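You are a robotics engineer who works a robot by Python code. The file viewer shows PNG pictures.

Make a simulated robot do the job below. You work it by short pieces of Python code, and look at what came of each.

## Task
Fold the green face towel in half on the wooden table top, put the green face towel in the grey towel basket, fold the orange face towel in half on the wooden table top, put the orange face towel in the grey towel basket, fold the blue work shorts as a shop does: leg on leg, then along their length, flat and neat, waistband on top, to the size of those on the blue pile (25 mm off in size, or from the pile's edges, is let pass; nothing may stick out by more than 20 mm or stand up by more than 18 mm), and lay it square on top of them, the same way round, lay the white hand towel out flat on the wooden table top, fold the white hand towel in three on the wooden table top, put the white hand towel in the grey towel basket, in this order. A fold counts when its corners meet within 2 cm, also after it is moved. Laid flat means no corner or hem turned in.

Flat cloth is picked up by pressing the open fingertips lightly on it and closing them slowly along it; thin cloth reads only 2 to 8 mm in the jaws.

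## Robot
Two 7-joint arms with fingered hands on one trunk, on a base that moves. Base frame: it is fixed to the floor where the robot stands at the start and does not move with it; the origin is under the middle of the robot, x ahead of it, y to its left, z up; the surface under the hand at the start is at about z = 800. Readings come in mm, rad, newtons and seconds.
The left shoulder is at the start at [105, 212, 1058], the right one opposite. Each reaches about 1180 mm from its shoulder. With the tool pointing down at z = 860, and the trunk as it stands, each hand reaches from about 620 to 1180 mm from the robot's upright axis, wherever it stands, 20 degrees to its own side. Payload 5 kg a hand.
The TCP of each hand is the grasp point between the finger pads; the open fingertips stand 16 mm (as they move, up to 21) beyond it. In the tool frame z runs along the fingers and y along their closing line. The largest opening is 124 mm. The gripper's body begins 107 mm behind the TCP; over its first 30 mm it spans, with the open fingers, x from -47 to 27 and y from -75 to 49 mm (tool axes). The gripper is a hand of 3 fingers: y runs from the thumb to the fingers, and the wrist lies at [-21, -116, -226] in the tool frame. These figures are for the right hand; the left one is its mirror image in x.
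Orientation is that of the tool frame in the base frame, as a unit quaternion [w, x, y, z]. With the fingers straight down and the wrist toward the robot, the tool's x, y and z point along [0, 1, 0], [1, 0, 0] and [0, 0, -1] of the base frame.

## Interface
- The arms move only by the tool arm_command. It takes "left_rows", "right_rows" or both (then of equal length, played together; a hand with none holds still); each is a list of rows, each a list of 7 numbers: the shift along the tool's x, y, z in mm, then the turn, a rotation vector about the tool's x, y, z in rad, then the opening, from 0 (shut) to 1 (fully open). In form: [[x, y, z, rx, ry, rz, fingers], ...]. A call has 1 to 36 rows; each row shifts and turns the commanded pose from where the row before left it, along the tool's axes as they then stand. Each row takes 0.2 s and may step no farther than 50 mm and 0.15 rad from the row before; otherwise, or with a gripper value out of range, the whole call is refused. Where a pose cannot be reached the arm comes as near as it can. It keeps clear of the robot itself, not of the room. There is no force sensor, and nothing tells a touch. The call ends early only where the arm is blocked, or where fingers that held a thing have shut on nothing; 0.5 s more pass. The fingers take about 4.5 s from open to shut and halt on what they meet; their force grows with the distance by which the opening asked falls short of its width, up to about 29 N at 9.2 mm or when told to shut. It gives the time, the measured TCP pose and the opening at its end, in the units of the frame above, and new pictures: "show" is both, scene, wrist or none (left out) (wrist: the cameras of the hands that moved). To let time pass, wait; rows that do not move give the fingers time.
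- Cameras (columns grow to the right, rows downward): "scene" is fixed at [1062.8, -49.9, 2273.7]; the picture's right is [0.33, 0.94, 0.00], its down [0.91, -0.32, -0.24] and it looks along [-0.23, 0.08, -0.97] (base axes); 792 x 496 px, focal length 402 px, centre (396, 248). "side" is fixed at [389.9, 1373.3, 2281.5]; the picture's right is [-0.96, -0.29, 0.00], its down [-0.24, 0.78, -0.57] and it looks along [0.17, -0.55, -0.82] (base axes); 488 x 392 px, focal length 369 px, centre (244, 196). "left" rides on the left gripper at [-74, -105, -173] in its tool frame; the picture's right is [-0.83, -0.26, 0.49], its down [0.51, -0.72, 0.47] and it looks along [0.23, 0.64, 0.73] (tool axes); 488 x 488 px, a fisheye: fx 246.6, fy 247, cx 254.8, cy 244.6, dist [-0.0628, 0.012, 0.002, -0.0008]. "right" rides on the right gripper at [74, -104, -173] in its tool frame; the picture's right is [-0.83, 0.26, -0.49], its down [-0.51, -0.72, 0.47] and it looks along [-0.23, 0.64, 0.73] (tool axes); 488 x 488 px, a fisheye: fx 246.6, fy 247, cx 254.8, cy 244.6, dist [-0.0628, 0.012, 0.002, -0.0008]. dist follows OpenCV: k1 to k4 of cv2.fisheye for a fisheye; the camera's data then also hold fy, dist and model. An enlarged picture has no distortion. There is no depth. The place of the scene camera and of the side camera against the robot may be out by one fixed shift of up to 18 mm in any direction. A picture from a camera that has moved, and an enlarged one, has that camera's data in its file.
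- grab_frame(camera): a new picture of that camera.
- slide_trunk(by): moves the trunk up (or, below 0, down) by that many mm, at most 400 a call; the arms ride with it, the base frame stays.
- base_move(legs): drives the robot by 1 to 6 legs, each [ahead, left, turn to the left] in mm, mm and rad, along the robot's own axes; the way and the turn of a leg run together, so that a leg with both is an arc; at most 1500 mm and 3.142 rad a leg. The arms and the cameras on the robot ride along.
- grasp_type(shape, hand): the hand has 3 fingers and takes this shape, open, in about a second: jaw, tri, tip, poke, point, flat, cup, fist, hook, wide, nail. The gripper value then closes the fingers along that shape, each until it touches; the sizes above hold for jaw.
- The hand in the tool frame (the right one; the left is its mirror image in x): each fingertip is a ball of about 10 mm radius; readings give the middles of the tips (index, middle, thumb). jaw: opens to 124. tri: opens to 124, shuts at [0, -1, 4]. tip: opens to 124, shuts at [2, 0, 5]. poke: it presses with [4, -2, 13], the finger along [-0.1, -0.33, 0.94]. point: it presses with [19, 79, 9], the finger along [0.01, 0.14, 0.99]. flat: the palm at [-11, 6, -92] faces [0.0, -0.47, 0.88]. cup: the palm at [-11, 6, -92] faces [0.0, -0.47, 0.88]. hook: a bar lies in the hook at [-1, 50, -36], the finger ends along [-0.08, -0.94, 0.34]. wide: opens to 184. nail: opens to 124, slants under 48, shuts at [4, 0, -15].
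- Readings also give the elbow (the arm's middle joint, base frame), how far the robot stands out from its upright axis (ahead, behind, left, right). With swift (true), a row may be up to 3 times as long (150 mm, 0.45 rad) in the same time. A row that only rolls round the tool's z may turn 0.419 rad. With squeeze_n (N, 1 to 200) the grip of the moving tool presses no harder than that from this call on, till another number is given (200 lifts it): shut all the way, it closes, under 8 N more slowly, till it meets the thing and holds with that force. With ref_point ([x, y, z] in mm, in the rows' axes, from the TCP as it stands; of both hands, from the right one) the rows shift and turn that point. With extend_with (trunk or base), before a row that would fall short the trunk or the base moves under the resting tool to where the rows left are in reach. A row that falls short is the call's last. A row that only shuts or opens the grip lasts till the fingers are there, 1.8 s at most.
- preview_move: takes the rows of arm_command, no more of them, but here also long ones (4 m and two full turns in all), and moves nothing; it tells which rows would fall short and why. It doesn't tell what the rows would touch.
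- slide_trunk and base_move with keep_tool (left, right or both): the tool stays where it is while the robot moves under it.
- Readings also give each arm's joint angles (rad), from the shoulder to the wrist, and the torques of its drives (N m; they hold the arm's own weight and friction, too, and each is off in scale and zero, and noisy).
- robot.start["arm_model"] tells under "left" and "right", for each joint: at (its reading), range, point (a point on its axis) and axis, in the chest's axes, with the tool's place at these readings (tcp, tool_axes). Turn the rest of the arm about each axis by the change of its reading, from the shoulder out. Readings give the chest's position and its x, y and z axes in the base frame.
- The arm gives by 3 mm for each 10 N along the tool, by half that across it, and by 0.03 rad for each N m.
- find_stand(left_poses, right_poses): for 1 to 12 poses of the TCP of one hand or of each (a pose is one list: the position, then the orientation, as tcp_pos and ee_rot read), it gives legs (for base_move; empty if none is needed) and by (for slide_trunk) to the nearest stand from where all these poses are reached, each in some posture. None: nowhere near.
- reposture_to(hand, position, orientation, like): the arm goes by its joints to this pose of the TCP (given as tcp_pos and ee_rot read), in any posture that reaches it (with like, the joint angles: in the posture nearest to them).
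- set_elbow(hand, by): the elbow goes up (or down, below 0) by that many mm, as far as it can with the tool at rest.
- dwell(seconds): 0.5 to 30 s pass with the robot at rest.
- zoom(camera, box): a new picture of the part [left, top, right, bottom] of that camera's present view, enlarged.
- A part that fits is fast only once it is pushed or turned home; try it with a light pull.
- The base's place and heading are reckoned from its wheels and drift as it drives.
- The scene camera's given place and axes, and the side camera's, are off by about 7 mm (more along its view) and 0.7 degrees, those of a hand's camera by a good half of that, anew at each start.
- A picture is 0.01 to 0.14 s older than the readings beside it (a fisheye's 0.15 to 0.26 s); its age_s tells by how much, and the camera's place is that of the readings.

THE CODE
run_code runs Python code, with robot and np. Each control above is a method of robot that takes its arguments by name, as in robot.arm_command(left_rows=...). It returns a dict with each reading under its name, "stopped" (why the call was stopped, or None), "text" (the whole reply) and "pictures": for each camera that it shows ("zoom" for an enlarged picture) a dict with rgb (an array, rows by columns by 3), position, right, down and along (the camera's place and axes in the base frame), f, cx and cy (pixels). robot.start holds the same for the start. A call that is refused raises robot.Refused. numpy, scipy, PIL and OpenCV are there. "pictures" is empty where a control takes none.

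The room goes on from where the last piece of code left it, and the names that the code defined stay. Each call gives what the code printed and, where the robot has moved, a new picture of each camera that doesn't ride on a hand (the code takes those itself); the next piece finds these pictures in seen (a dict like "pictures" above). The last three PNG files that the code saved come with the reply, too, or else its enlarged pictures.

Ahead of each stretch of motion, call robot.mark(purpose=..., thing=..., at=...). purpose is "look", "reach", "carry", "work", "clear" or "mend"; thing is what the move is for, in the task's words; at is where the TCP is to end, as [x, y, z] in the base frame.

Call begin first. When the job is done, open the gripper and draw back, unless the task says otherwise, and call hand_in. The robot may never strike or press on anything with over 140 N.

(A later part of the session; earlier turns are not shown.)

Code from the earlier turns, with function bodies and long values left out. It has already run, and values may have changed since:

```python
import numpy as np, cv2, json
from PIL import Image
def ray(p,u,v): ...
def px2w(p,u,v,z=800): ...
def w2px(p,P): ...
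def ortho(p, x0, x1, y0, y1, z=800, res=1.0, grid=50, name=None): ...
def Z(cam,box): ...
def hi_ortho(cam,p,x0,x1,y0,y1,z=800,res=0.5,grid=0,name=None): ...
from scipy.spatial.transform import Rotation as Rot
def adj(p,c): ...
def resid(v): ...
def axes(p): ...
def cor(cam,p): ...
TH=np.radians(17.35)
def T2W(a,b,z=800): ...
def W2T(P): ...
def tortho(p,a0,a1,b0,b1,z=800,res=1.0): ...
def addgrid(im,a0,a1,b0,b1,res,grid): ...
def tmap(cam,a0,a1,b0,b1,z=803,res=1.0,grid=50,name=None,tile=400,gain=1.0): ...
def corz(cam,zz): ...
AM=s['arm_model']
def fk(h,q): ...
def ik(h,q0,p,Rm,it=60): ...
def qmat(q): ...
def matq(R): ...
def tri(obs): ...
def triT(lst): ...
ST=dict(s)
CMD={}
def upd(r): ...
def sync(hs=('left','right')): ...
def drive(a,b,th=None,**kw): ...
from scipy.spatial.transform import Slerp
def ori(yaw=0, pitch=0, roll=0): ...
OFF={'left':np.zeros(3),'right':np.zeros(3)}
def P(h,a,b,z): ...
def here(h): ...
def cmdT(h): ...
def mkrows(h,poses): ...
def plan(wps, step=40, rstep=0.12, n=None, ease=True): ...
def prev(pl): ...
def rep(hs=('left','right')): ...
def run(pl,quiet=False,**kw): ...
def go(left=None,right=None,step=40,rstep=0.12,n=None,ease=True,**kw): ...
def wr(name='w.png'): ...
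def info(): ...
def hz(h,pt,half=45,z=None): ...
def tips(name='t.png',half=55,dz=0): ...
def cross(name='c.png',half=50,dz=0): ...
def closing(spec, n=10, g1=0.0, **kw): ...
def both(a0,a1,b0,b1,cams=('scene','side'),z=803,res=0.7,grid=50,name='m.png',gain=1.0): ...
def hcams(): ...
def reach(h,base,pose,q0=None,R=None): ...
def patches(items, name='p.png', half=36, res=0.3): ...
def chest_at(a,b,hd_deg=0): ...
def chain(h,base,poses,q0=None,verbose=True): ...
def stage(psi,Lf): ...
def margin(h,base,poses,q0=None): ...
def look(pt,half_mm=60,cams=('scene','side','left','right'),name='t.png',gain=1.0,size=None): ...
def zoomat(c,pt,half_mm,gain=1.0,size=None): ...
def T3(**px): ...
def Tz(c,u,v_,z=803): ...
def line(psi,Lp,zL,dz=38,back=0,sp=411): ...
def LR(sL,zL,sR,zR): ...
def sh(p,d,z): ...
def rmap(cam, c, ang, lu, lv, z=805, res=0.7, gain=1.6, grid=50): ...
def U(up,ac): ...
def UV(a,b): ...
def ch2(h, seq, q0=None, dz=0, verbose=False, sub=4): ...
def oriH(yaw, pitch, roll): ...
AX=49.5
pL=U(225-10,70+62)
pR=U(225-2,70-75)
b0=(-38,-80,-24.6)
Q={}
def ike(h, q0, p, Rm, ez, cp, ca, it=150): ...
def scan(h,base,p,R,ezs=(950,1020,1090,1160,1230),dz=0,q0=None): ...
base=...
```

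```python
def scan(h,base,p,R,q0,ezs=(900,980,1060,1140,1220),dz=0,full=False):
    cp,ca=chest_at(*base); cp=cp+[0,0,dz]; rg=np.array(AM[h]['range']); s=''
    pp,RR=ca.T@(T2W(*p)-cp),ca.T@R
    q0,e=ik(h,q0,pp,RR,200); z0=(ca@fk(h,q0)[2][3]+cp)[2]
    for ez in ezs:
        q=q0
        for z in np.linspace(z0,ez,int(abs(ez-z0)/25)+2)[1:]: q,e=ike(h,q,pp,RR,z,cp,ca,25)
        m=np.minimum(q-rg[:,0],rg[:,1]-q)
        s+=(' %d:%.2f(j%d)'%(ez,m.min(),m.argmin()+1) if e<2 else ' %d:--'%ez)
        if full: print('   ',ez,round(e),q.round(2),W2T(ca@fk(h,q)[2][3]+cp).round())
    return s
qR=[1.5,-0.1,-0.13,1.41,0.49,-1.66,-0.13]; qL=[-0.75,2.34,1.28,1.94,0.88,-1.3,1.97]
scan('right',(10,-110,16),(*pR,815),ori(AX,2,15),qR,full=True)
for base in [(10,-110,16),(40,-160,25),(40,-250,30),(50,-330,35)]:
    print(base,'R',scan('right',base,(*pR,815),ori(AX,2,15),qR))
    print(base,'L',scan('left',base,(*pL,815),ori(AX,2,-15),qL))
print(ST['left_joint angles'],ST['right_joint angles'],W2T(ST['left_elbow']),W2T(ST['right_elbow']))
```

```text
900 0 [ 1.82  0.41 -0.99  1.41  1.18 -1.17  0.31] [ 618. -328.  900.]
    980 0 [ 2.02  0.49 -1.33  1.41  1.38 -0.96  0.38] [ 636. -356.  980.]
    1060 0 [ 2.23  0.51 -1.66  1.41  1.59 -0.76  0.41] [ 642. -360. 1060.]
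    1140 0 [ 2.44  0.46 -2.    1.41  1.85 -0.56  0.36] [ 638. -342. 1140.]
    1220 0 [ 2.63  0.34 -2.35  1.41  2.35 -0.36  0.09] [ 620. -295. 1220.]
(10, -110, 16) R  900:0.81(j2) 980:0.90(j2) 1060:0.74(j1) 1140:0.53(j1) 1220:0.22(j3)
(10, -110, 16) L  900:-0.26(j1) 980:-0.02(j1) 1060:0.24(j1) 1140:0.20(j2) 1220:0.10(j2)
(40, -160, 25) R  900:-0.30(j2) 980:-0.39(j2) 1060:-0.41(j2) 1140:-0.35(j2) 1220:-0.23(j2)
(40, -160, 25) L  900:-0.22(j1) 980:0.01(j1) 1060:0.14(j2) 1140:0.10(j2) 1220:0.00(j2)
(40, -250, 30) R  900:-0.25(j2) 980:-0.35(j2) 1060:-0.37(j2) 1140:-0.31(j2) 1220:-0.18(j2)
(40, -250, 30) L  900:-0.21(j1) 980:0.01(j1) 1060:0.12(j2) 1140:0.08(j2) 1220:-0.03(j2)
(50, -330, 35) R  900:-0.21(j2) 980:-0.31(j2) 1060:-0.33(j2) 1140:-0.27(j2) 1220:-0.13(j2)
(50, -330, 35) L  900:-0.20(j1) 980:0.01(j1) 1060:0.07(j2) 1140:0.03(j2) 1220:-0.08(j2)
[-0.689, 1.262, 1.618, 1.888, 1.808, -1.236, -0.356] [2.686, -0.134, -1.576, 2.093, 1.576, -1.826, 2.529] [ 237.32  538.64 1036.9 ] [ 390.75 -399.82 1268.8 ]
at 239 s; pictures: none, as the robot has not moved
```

```python
qR=[2.3,0.5,-1.5,1.7,1.5,-1.2,1.0]; qL=[-0.5,2.0,1.9,1.9,1.3,-1.3,1.0]
for B in [(-200,-700,0),(-190,-780,0),(-200,-720,-6)]:
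    print(B)
    for h,ro,b,q in (('left',-15,-583,qL),('right',15,-720,qR)):
        for p,pt in (((600,b,1320),35),((690,b,1290),35),((690,b,1290),20),((600,b,1230),25),((420,b,1060),15),((420,b,1060),2),((640,b,840),2)):
            print('  ',h,p,pt,scan(h,B,p,ori(2,pt,ro),q,ezs=(1040,1120,1200,1280,1360)))
```

```text
(-200, -700, 0)
   left (600, -583, 1320) 35  1040:-0.14(j2) 1120:0.11(j2) 1200:0.24(j2) 1280:0.27(j2) 1360:0.21(j2)
   left (690, -583, 1290) 35  1040:-0.10(j2) 1120:0.09(j2) 1200:0.18(j2) 1280:0.19(j2) 1360:0.11(j2)
   left (690, -583, 1290) 20  1040:-0.38(j2) 1120:-0.06(j2) 1200:0.08(j2) 1280:0.12(j2) 1360:0.06(j2)
   left (600, -583, 1230) 25  1040:0.03(j2) 1120:0.20(j2) 1200:0.28(j2) 1280:0.28(j2) 1360:0.19(j2)
   left (420, -583, 1060) 15  1040:0.08(j4) 1120:0.08(j4) 1200:0.08(j4) 1280:0.08(j4) 1360:0.08(j4)
   left (420, -583, 1060) 2  1040:0.10(j1) 1120:0.22(j4) 1200:0.22(j4) 1280:0.22(j4) 1360:0.22(j4)
   left (640, -583, 840) 2  1040:0.17(j1) 1120:0.25(j2) 1200:0.17(j2) 1280:0.02(j2) 1360:-0.24(j2)
   right (600, -720, 1320) 35  1040:0.26(j6) 1120:0.46(j6) 1200:0.43(j1) 1280:0.15(j1) 1360:-0.14(j1)
   right (690, -720, 1290) 35  1040:0.50(j6) 1120:0.65(j1) 1200:0.42(j1) 1280:0.17(j1) 1360:-0.09(j1)
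   right (690, -720, 1290) 20  1040:0.18(j6) 1120:0.42(j6) 1200:0.45(j1) 1280:0.20(j1) 1360:-0.05(j1)
   right (600, -720, 1230) 25  1040:0.31(j6) 1120:0.51(j6) 1200:0.40(j1) 1280:0.13(j1) 1360:-0.14(j1)
   right (420, -720, 1060) 15  1040:0.13(j4) 1120:0.13(j4) 1200:0.13(j4) 1280:0.04(j1) 1360:-0.23(j1)
   right (420, -720, 1060) 2  1040:0.22(j6) 1120:0.26(j4) 1200:0.26(j4) 1280:0.06(j1) 1360:-0.21(j1)
   right (640, -720, 840) 2  1040:0.71(j4) 1120:0.57(j1) 1200:0.35(j1) 1280:0.16(j1) 1360:-0.15(j3)
(-190, -780, 0)
   left (600, -583, 1320) 35  1040:-0.15(j3) 1120:0.25(j3) 1200:0.40(j2) 1280:0.40(j2) 1360:0.29(j2)
   left (690, -583, 1290) 35  1040:-0.02(j3) 1120:0.24(j2) 1200:0.32(j2) 1280:0.31(j2) 1360:0.20(j2)
   left (690, -583, 1290) 20  1040:-0.30(j3) 1120:0.08(j2) 1200:0.21(j2) 1280:0.23(j2) 1360:0.15(j2)
   left (600, -583, 1230) 25  1040:0.04(j3) 1120:0.36(j2) 1200:0.43(j2) 1280:0.40(j2) 1360:0.27(j2)
   left (420, -583, 1060) 15  1040:0.01(j1) 1120:0.07(j4) 1200:0.07(j4) 1280:0.07(j4) 1360:0.07(j4)
   left (420, -583, 1060) 2  1040:0.05(j1) 1120:0.20(j4) 1200:0.20(j4) 1280:0.20(j4) 1360:0.20(j4)
   left (640, -583, 840) 2  1040:0.16(j1) 1120:0.39(j2) 1200:0.29(j2) 1280:0.13(j2) 1360:-0.13(j2)
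   right (600, -720, 1320) 35  1040:0.21(j6) 1120:0.38(j6) 1200:0.46(j1) 1280:0.22(j1) 1360:-0.05(j1)
   right (690, -720, 1290) 35  1040:0.45(j6) 1120:0.60(j6) 1200:0.45(j1) 1280:0.22(j1) 1360:-0.03(j1)
   right (690, -720, 1290) 20  1040:0.17(j6) 1120:0.37(j6) 1200:0.47(j1) 1280:0.24(j1) 1360:-0.00(j1)
   right (600, -720, 1230) 25  1040:0.24(j6) 1120:0.42(j6) 1200:0.44(j1) 1280:0.20(j1) 1360:-0.05(j1)
   right (420, -720, 1060) 15  1040:0.16(j6) 1120:0.18(j4) 1200:0.18(j4) 1280:0.16(j1) 1360:-0.09(j1)
   right (420, -720, 1060) 2  1040:0.13(j6) 1120:0.30(j4) 1200:0.30(j4) 1280:0.17(j1) 1360:-0.08(j1)
   right (640, -720, 840) 2  1040:0.73(j4) 1120:0.58(j1) 1200:0.38(j1) 1280:0.19(j1) 1360:-0.08(j3)
(-200, -720, -6)
   left (600, -583, 1320) 35  1040:-0.16(j3) 1120:0.24(j3) 1200:0.42(j2) 1280:0.42(j2) 1360:0.30(j2)
   left (690, -583, 1290) 35  1040:-0.02(j3) 1120:0.28(j2) 1200:0.36(j2) 1280:0.34(j2) 1360:0.23(j2)
   left (690, -583, 1290) 20  1040:-0.28(j3) 1120:0.13(j2) 1200:0.25(j2) 1280:0.27(j2) 1360:0.18(j2)
   left (600, -583, 1230) 25  1040:0.03(j3) 1120:0.37(j1) 1200:0.46(j2) 1280:0.42(j2) 1360:0.29(j2)
   left (420, -583, 1060) 15  1040:0.02(j1) 1120:0.04(j4) 1200:0.04(j4) 1280:0.04(j4) 1360:0.04(j4)
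   left (420, -583, 1060) 2  1040:0.05(j1) 1120:0.17(j4) 1200:0.17(j4) 1280:0.17(j4) 1360:0.17(j4)
   left (640, -583, 840) 2  1040:0.15(j1) 1120:0.43(j2) 1200:0.33(j2) 1280:0.17(j2) 1360:-0.09(j2)
   right (600, -720, 1320) 35  1040:0.30(j6) 1120:0.48(j6) 1200:0.46(j1) 1280:0.22(j1) 1360:-0.04(j1)
   right (690, -720, 1290) 35  1040:0.52(j6) 1120:0.66(j1) 1200:0.45(j1) 1280:0.22(j1) 1360:-0.01(j1)
   right (690, -720, 1290) 20  1040:0.14(j2) 1120:0.43(j6) 1200:0.47(j1) 1280:0.25(j1) 1360:0.01(j1)
   right (600, -720, 1230) 25  1040:0.33(j6) 1120:0.52(j6) 1200:0.44(j1) 1280:0.20(j1) 1360:-0.05(j1)
   right (420, -720, 1060) 15  1040:0.20(j4) 1120:0.20(j4) 1200:0.20(j4) 1280:0.15(j1) 1360:-0.10(j1)
   right (420, -720, 1060) 2  1040:0.22(j6) 1120:0.33(j4) 1200:0.33(j4) 1280:0.16(j1) 1360:-0.09(j1)
   right (640, -720, 840) 2  1040:0.79(j4) 1120:0.59(j1) 1200:0.39(j1) 1280:0.20(j1) 1360:-0.12(j3)
at 239 s; pictures: none, as the robot has not moved
```

```python
robot.mark(purpose='reach',thing='blue work shorts (waistband)',at=T2W(*pR,815).tolist())
go(left=[(735,315,925,ori(-8,0,-5),0.44)],right=[(670,0,925,ori(-8,0,5),0.44)])
print(W2T(ST['left_elbow']),W2T(ST['right_elbow']))
r=drive(10,-110,TH+np.radians(16),keep_tool='both'); info()
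print(W2T(ST['left_elbow']),W2T(ST['right_elbow']),ST['left_joint angles'],ST['right_joint angles'],ST['trunk travel left (down, up)'])
ims=[rmap(c,U(225,70),45,70,130,res=0.36,grid=20,gain=1.9) for c in ('scene','side','left','right')]
Image.fromarray(np.vstack([np.hstack(ims[:2]),np.hstack(ims[2:])])).save('a.png')
```

```text
t 241.0
left at [736.28 314.06 926.4 ] cmd [735. 315. 925.] w 53.5 q [-0.75  1.25  1.66  1.99  1.45 -1.19  0.43]
right at [670.02  -1.13 924.6 ] cmd [670.  -0. 925.] w 53.8 q [ 2.5  -0.01 -1.61  1.77  1.18 -1.37  1.61]
[ 230.59  539.9  1042.  ] [ 403.69 -468.71 1185.9 ]
base [   8.04 -110.42] 16.970171928336306 None
left dz 0.0 at [729.94 328.3  925.6 ] w 53.6 tips [[-9.3, 36.8, 4.8], [15.9, 36.6, 5.8], [0.1, -37.8, 4.2]] tau [35.22, 1.94, 18.95, -3.43, -0.09, 2.16]
right dz 0.0 at [669.99  11.87 924.2 ] w 53.8 tips [[9.4, 36.4, 5.9], [-15.8, 37.3, 5.1], [-0.4, -38.3, 3.3]] tau [31.88, -5.15, 15.05, -4.5, -1.33, -0.19]
[ 220.84  569.03 1097.1 ] [ 595.19 -476.15 1177.9 ] [-0.796, 2.169, 1.602, 1.826, 1.449, -1.07, 0.511] [2.569, 0.777, -1.71, 2.283, 1.187, -1.634, 1.93] [-248.0, 316.0]
at 248 s; pictures: scene, side, a.png
```

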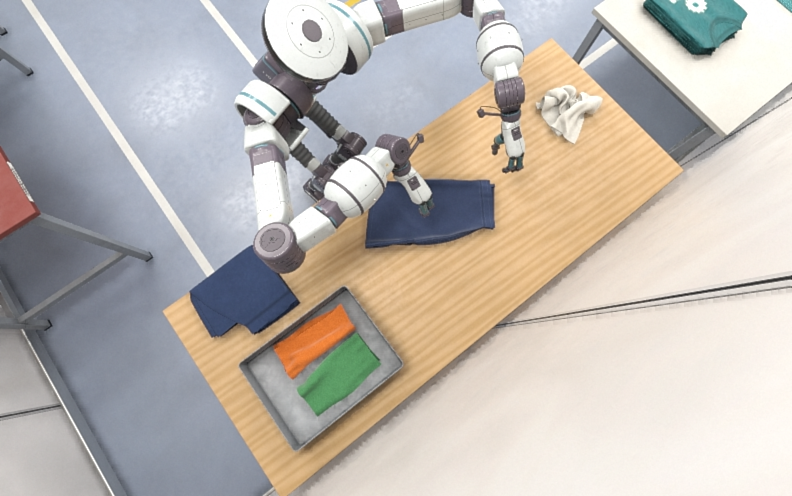

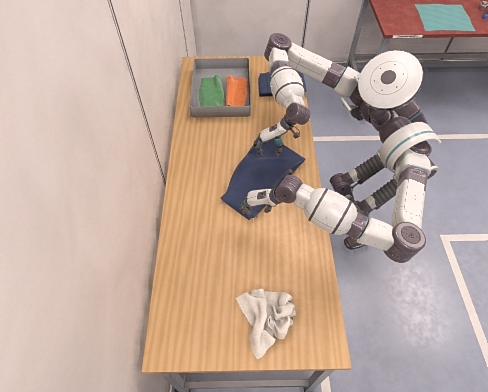

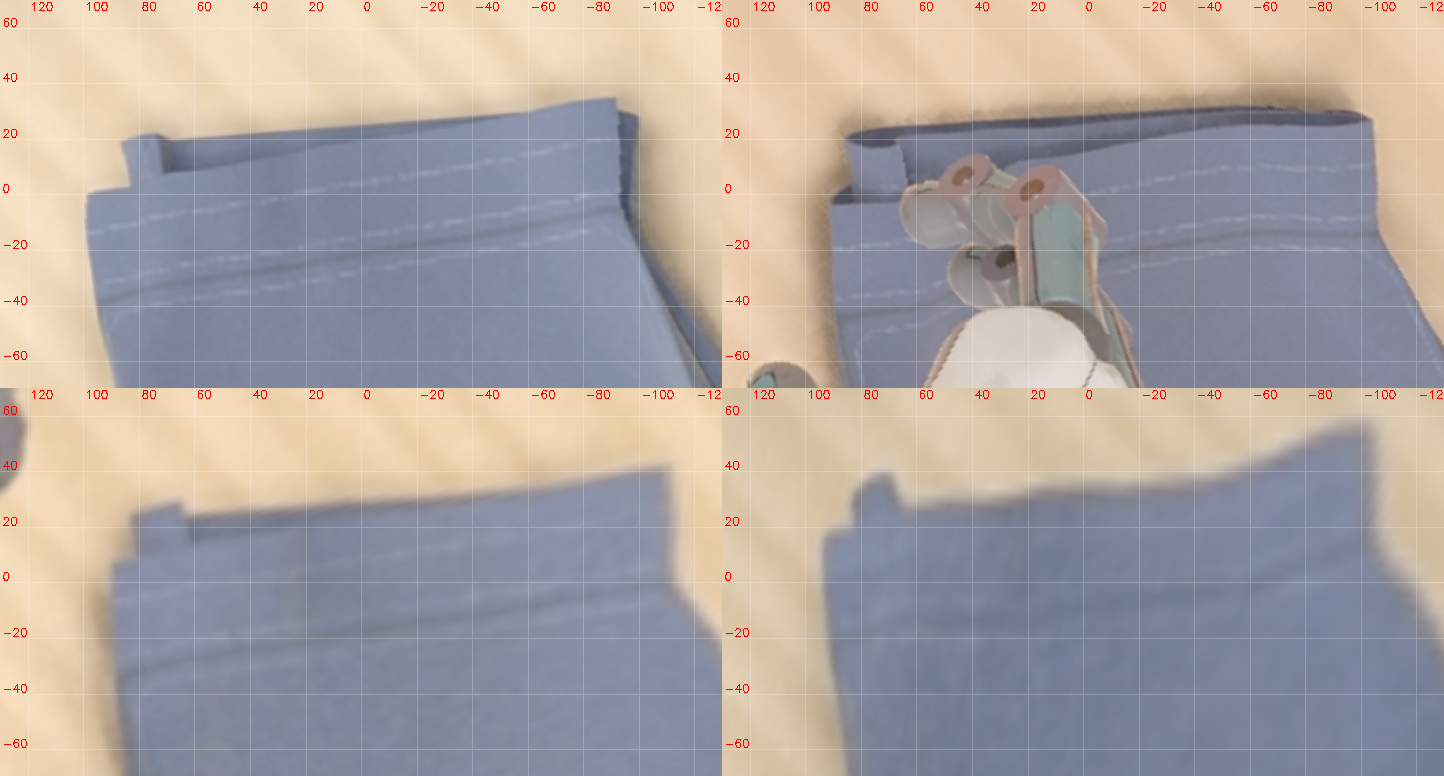

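```python
for h in OFF: OFF[h]=OFF[h]+np.array([0,-5.0,0])
def Ur(up,ac): return U(225+up,70+ac)
RL=ori(AX,2,-15.5); RR=ori(AX,2,15.5)
gL=Ur(-4.5,61); gR=Ur(4,-77); print(gL,gR,np.hypot(gL[0]-gR[0],gL[1]-gR[1]))
pl=plan({'left':[(*gL,868,RL,0.44)],'right':[(*gR,868,RR,0.44)]})
r=prev(pl)
def camsep(pl):
    return [round(float(np.linalg.norm((l[0]+l[1]@[-74,-105,-173])-(r[0]+r[1]@[74,-104,-173])))) for l,r in zip(pl['left'],pl['right'])]
print(camsep(pl))
```

```text
(763.28545, 273.54565) (866.8756, 181.97619999999998) 138.26020161393157
11 rows: every row is in reach
left fingertips at the last pose, as now bent (base frame): [[665.0, 505.0, 867.0], [643.0, 514.0, 860.0], [627.0, 439.0, 863.0]]
right fingertips at the last pose, as now bent (base frame): [[772.0, 449.0, 872.0], [794.0, 441.0, 865.0], [751.0, 378.0, 869.0]]
[202, 183, 165, 149, 133, 119, 106, 97, 91, 90, 90]
at 248 s; pictures: scene, side
```

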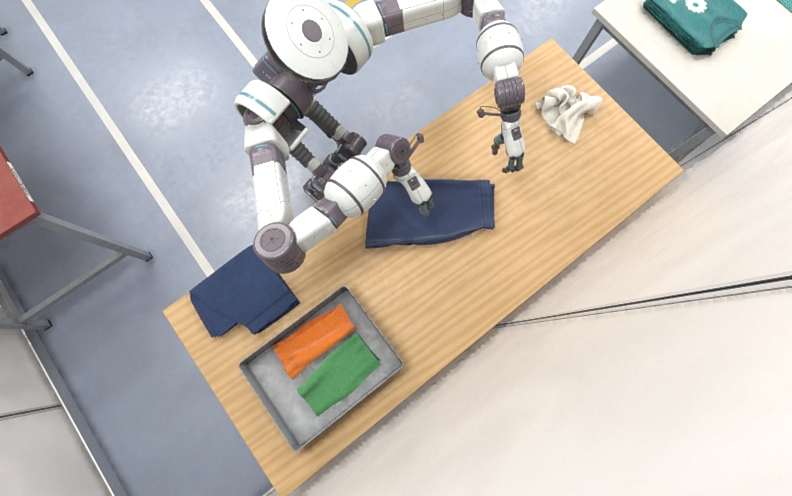

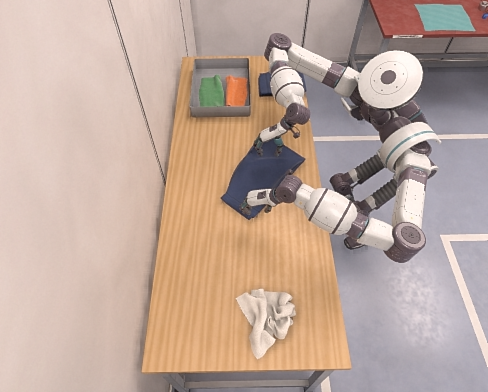

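```python
pl=plan({'left':[(*gL,856,RL,0.44)],'right':[(*gR,856,RR,0.44)]})
run(pl); info()
print(W2T(ST['left_elbow']),W2T(ST['right_elbow']))
wr()
ims=[rmap(c,U(225,70),45,70,130,res=0.36,grid=20,gain=1.9) for c in ('scene','side','left','right')]
Image.fromarray(np.vstack([np.hstack(ims[:2]),np.hstack(ims[2:])])).save('a.png')
```

```text
t 250.2
left at [762.73 273.34 856.8 ] cmd [763.29 273.55 856.  ] w 53.6 q [-0.83  2.34  1.47  1.96  0.89 -1.41  1.9 ]
right at [866.62 182.84 856.1 ] cmd [866.88 181.98 856.  ] w 53.8 q [ 2.25  0.58 -1.6   1.48  1.59 -0.83  0.42]
left dz 0.8 at [762.73 273.34 856.8 ] w 53.6 tips [[-9.3, 36.8, 4.8], [15.9, 36.6, 5.8], [0.1, -37.8, 4.2]] tau [37.68, 0.59, 18.03, -4.46, -1.32, 0.49]
right dz 0.1 at [866.62 182.84 856.1 ] w 53.8 tips [[9.4, 36.4, 5.9], [-15.8, 37.3, 5.1], [-0.4, -38.3, 3.3]] tau [44.83, -0.06, 19.28, -0.12, 0.06, 1.56]
[ 297.04  531.61 1087.9 ] [ 641.72 -379.85 1071.9 ]
at 250 s; pictures: scene, side, w.png, a.png
```

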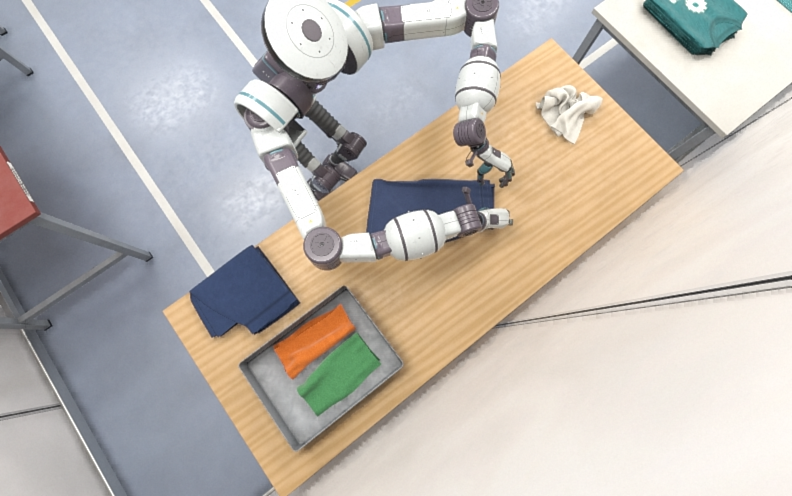

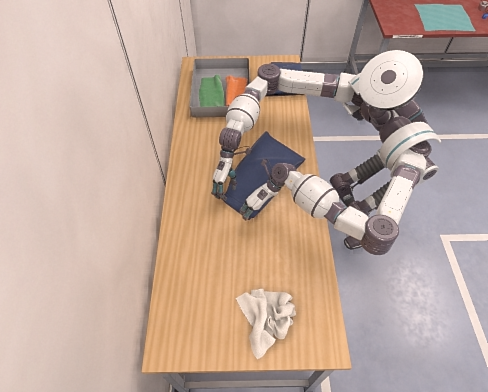

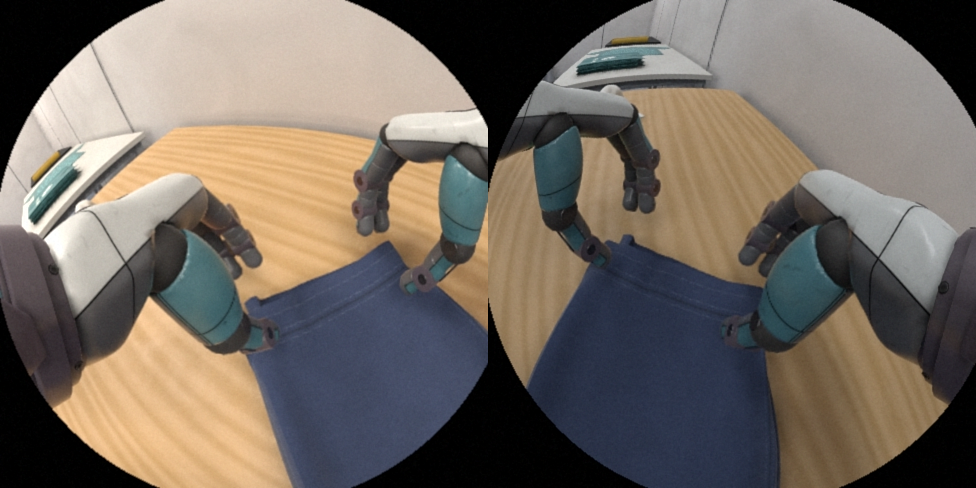

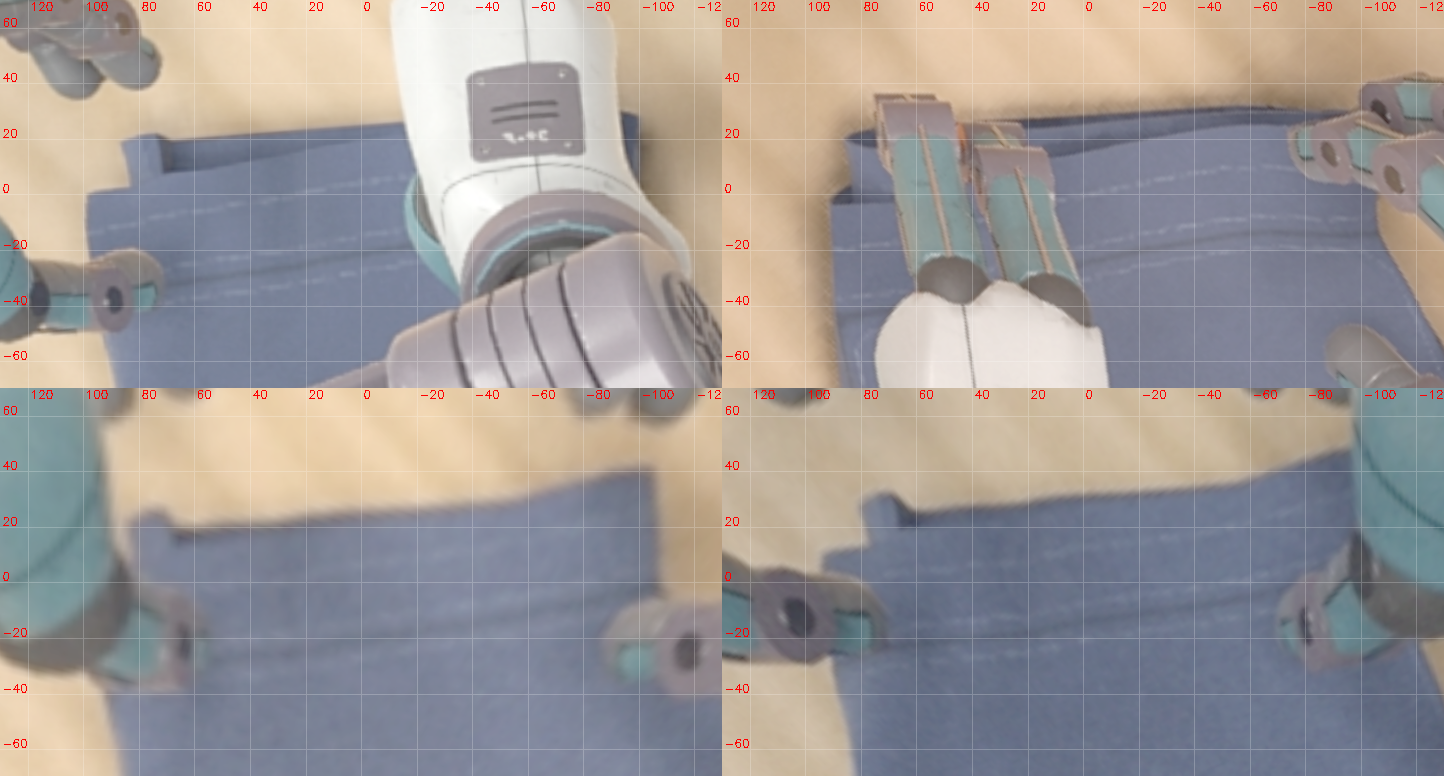

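```python
OFF['right']=OFF['right']+np.array([-2,-2,0]); 
gL=Ur(-4,61); gR=Ur(5.5,-77)
go(left=[(*gL,819,RL,0.44)],right=[(*gR,819,RR,0.44)],step=14,quiet=True); info()
def cz(name='t.png',half=60,dz=0,gain=1.5,size=480):
    ims=[]
    for cam,h in (('left','left'),('right','right'),('right','left'),('left','right')):
        p=np.array(here(h))-[0,0,dz]; ims.append(zoomat(cam,tuple(p),half,gain,size))
    Image.fromarray(np.vstack([np.hstack(ims[:2]),np.hstack(ims[2:])])).save(name)
cz()
```

```text
left dz 0.5 at [763.26 273.7  819.5 ] w 53.8 tips [[-9.3, 36.8, 4.8], [15.9, 36.6, 5.8], [0.1, -37.8, 4.2]] tau [36.67, 0.03, 17.82, -2.42, -1.15, 0.51]
right dz 0.4 at [868.15 182.77 819.4 ] w 53.9 tips [[9.4, 36.4, 5.9], [-15.8, 37.3, 5.1], [-0.4, -38.3, 3.3]] tau [46.4, -0.62, 17.35, -0.11, -0.19, 1.47]
at 252 s; pictures: scene, side, t.png
```

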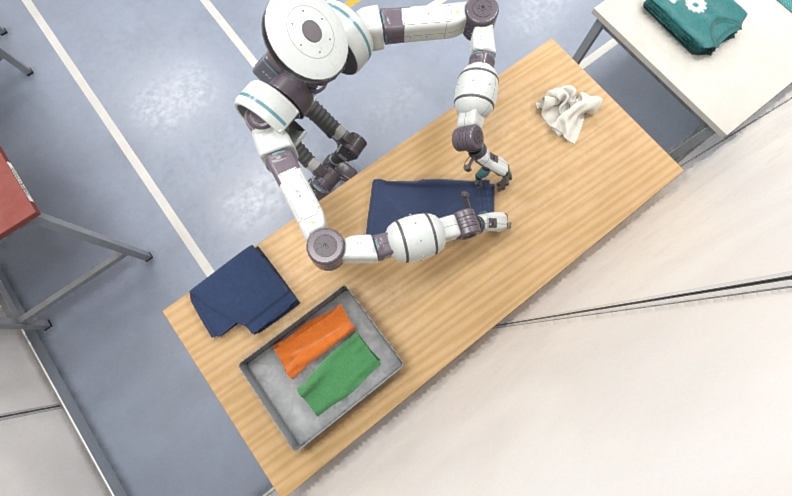

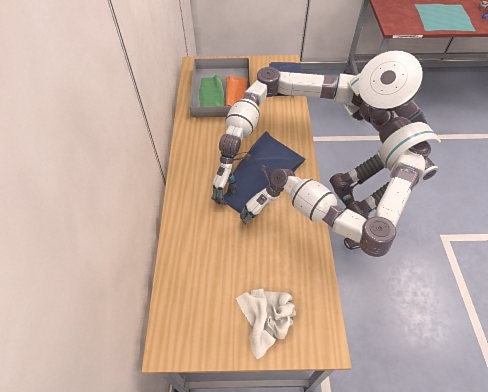

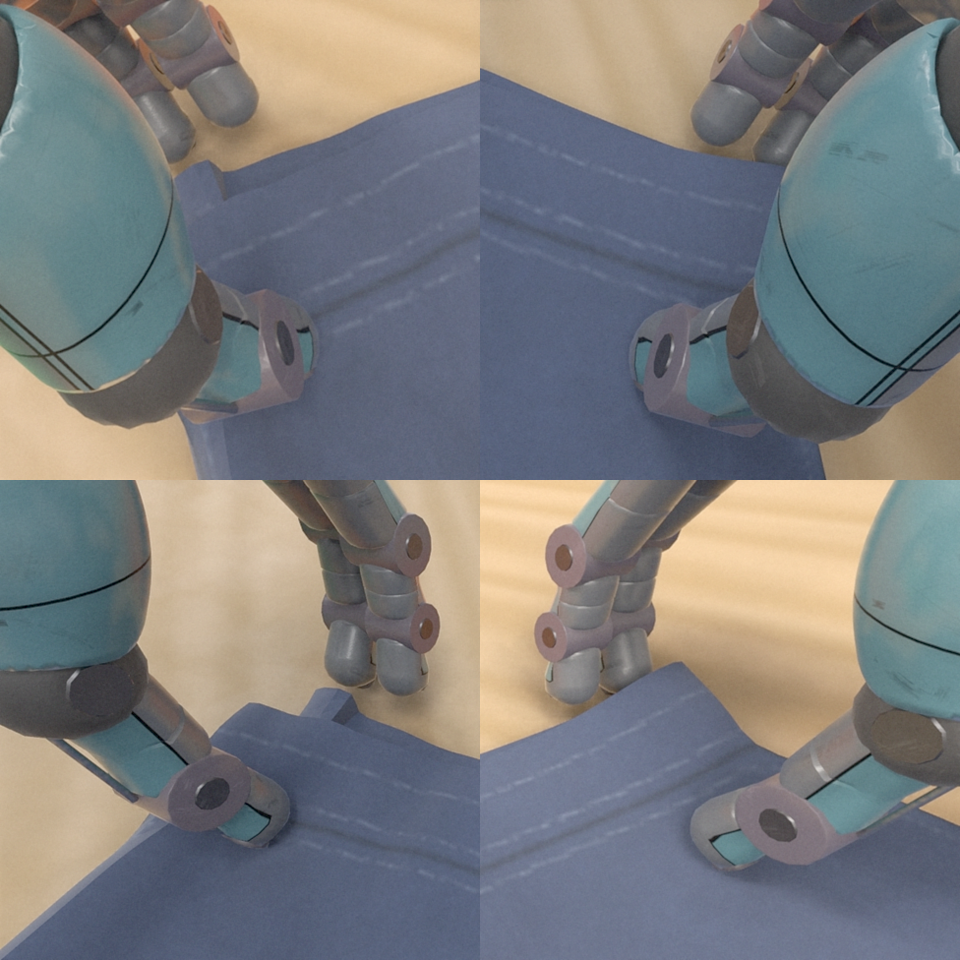

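```python
go(left=[(*gL,814,RL,0.44)],right=[(*gR,814,RR,0.44)],n=2,quiet=True); info()
for h in ('left','right'):
    R=Rot.from_quat(np.roll(ST[h+'_ee_rot'],-1)).as_matrix(); print(h,Rot.from_matrix(CMD[h][1].T@R).as_rotvec().round(3))
cz()
```

```text
left dz 3.3 at [762.89 273.19 817.3 ] w 54.5 tips [[-9.3, 36.8, 4.8], [15.9, 36.6, 5.8], [-0.4, -37.5, 3.6]] tau [34.93, 1.09, 15.23, -2.35, -0.72, 0.54]
right dz 4.6 at [867.99 182.93 818.6 ] w 54.2 tips [[9.4, 36.4, 5.9], [-15.8, 37.3, 5.1], [-0.2, -37.9, 3.8]] tau [39.42, -1.3, 13.89, 0.83, -0.24, 0.32]
left [ 0.01 -0.   -0.  ]
right [-0. -0. -0.]
at 252 s; pictures: scene, side, t.png
```

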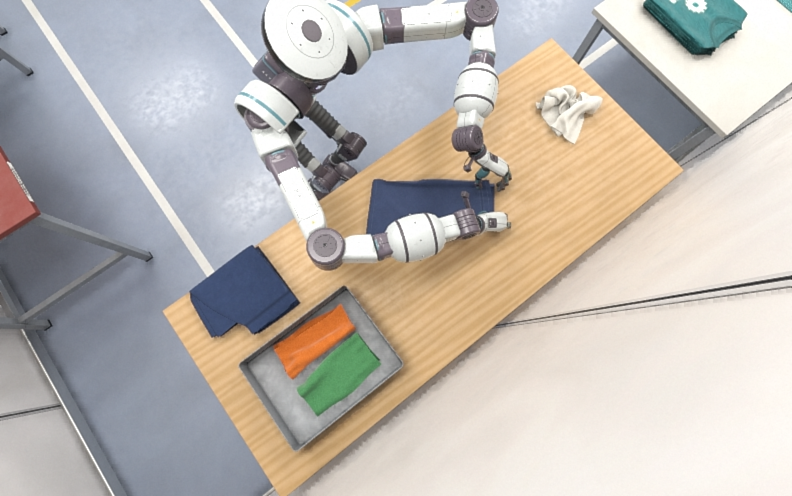

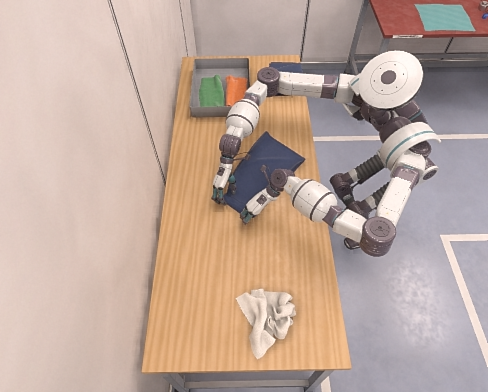

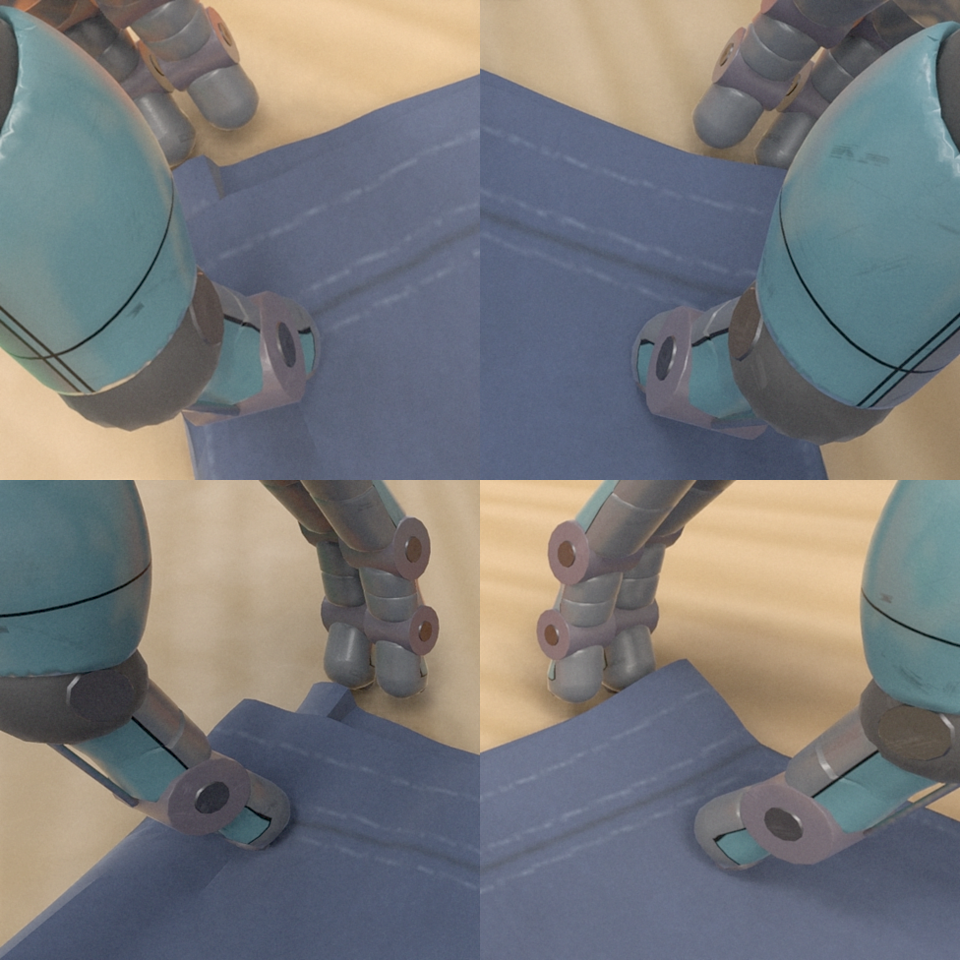

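```python
ux=np.array([np.cos(np.radians(AX)),np.sin(np.radians(AX))])
RL=ori(AX,0.5,-15.5); RR=ori(AX,0.5,15.5)
def sh(p,d): return (p[0]+ux[0]*d,p[1]+ux[1]*d)
pl={}
for h,g,R,z in (('left',gL,RL,813.5),('right',gR,RR,814.5)):
    pl[h]=[(P(h,*g,z),R,0.44)]+[(P(h,*sh(g,-62*(0.44-x)),z),R,x) for x in np.linspace(0.44,0.2,8)[1:]]
run(pl,quiet=True,squeeze_n=14); info(); cz()
```

```text
left dz 2.4 at [754.27 262.68 815.9 ] w 23.1 tips [[-8.5, 16.6, 3.7], [15.2, 20.3, 2.8], [-0.6, -13.6, 1.0]] tau [34.88, 0.88, 16.23, -1.51, -0.22, 0.29]
right dz 3.3 at [859.05 172.73 817.8 ] w 25.6 tips [[8.8, 15.9, 3.7], [-15.3, 21.2, 2.9], [2.3, -12.1, -0.1]] tau [41.84, -0.47, 16.2, -1.39, 0.0, 0.36]
at 255 s; pictures: scene, side, t.png
```

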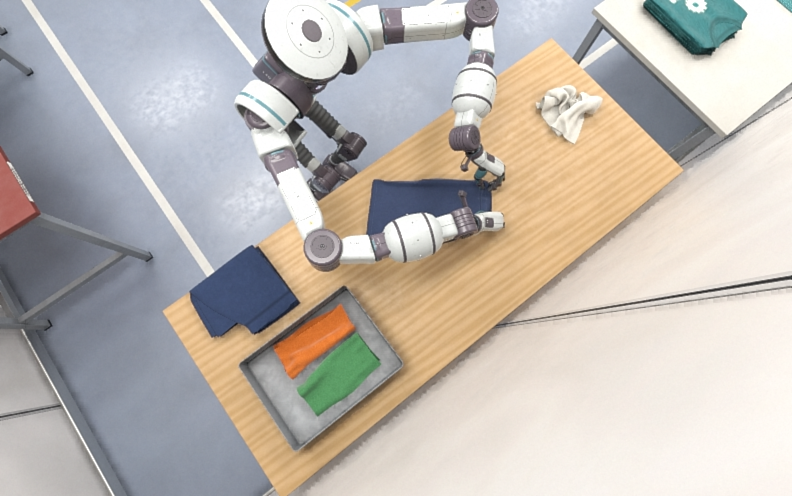

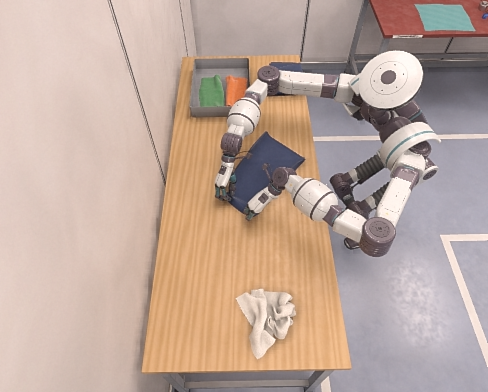

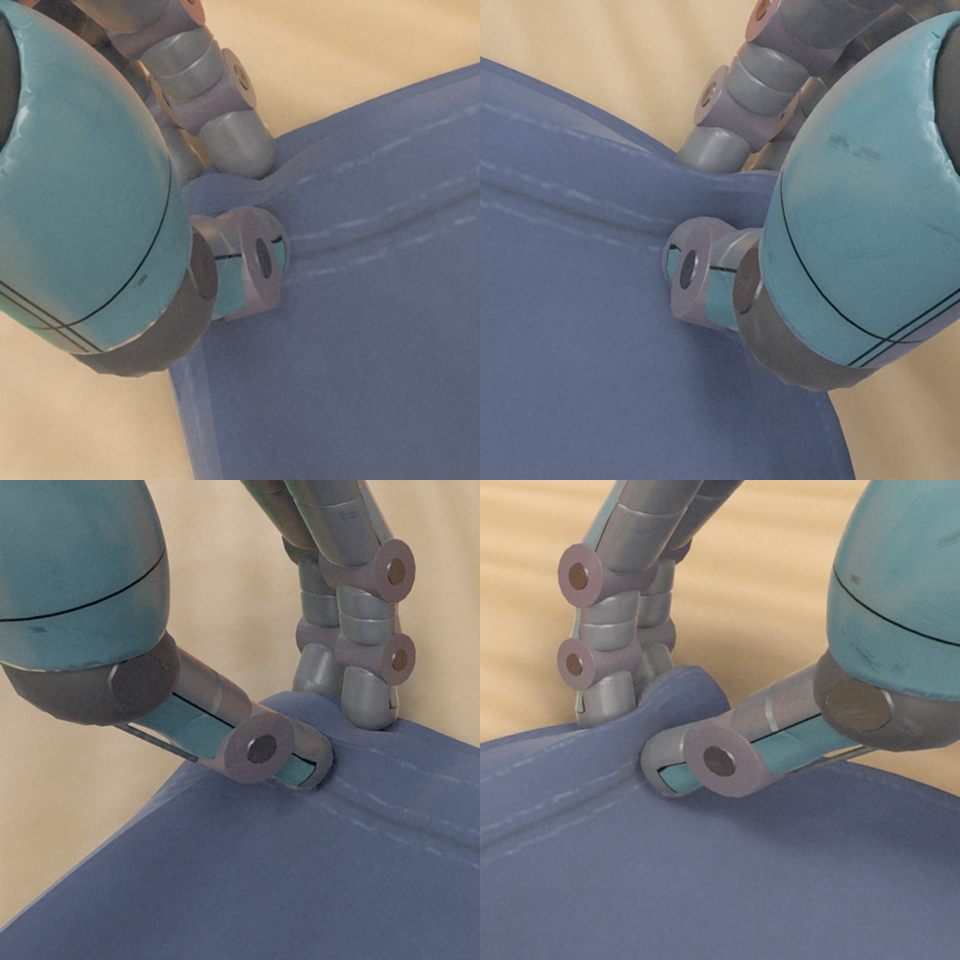

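```python
ims=[rmap(c,U(225,70),45,70,130,res=0.36,grid=20,gain=2.2) for c in ('scene','side','left','right')]
Image.fromarray(np.vstack([np.hstack(ims[:2]),np.hstack(ims[2:])])).save('a.png')
cz(half=40,gain=2.2,size=600)
```

```text
at 255 s; pictures: a.png, t.png
```

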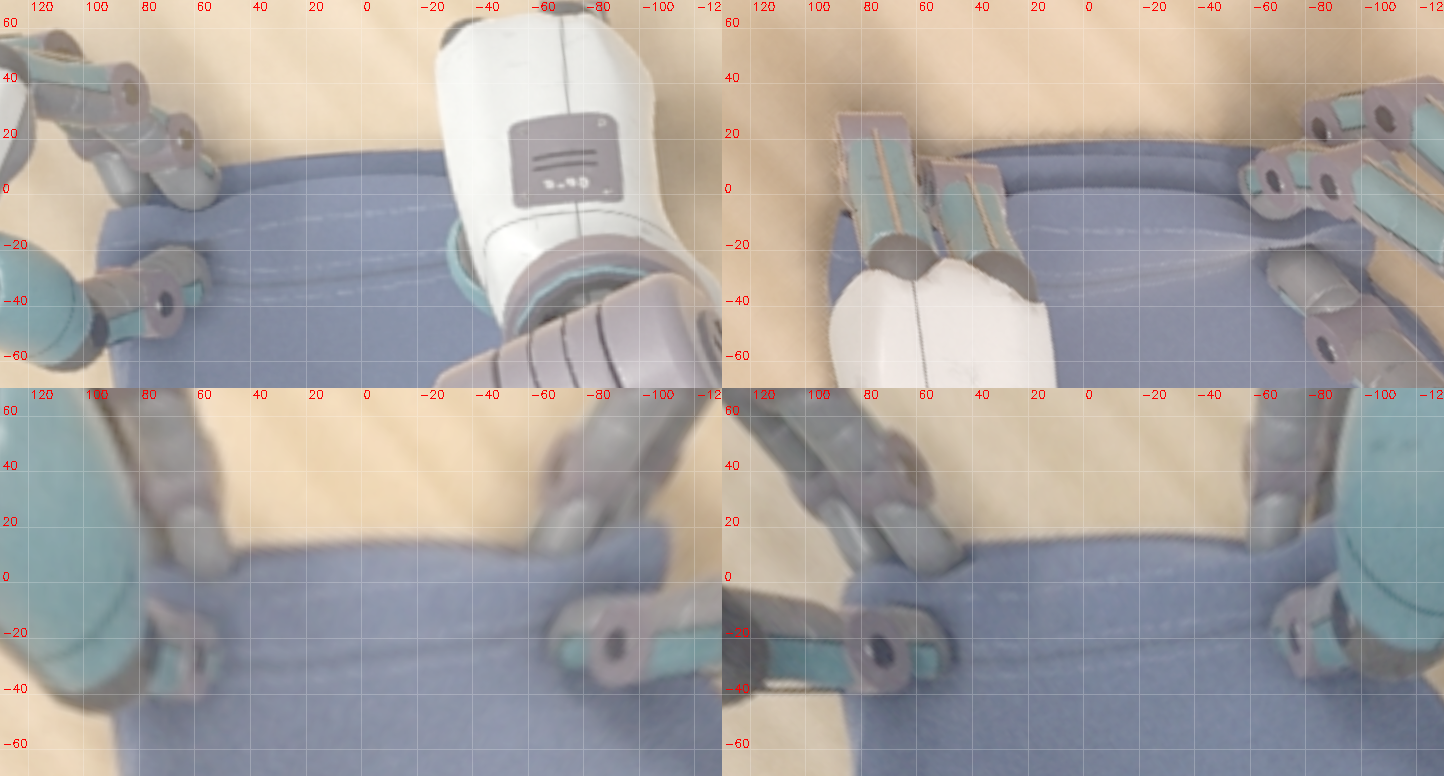

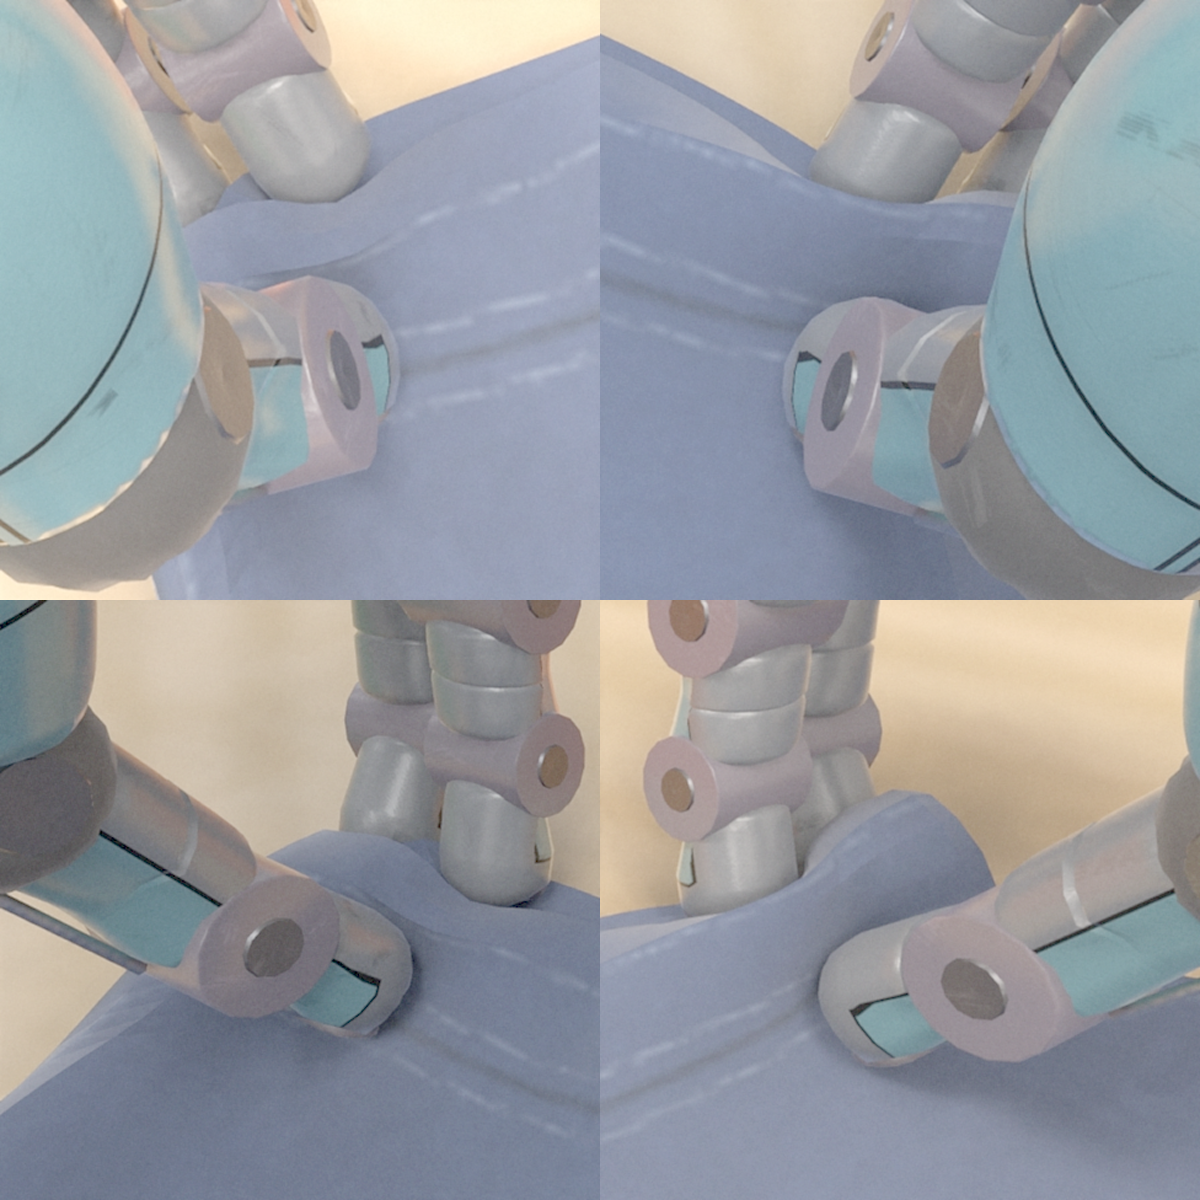

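```python
eL=sh(gL,-21); eR=sh(gR,-21)
closing({'left':(*eL,812.5),'right':(*eR,813.5)},n=6,quiet=True,squeeze_n=14); info()
robot.mark(purpose='work',thing='blue work shorts (fold along their length)',at=T2W(*sh(gR,-45),875).tolist())
go(left=[(*sh(gL,-24),830,RL,0),(*sh(gL,-42),875,RL,0)],right=[(*sh(gR,-24),830,RR,0),(*sh(gR,-42),875,RR,0)],step=14,quiet=True); info()
cz(half=60,gain=2.0,size=520,dz=15)
ims=[rmap(c,U(205,70),45,90,150,res=0.42,grid=20,gain=2.2) for c in ('scene','side')]
Image.fromarray(np.hstack(ims)).save('a.png')
```

```text
left dz 3.6 at [750.58 258.6  816.1 ] w 14.8 tips [[-8.3, 12.4, 3.5], [14.9, 17.1, 4.2], [-0.3, -8.6, 0.9]] tau [31.53, 1.1, 13.94, -1.13, 0.3, -0.1]
right dz 4.4 at [854.6  168.57 817.9 ] w 15.5 tips [[8.8, 14.4, 3.1], [-14.6, 17.2, 3.5], [0.8, -9.4, 1.0]] tau [39.33, 1.93, 14.57, -1.14, -0.29, -0.32]
left dz -0.6 at [737.33 241.68 874.4 ] w 12.6 tips [[-7.9, 12.0, 4.3], [15.6, 15.4, 3.6], [-0.3, -11.9, 2.4]] tau [36.37, 1.14, 17.78, -4.09, -1.21, 0.01]
right dz -0.2 at [840.94 151.99 874.8 ] w 11.1 tips [[8.6, 13.5, 3.6], [-15.0, 15.2, 5.3], [0.5, -10.3, 2.5]] tau [44.12, -1.72, 18.34, -2.28, -0.2, 1.12]
at 259 s; pictures: scene, side, t.png, a.png
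```

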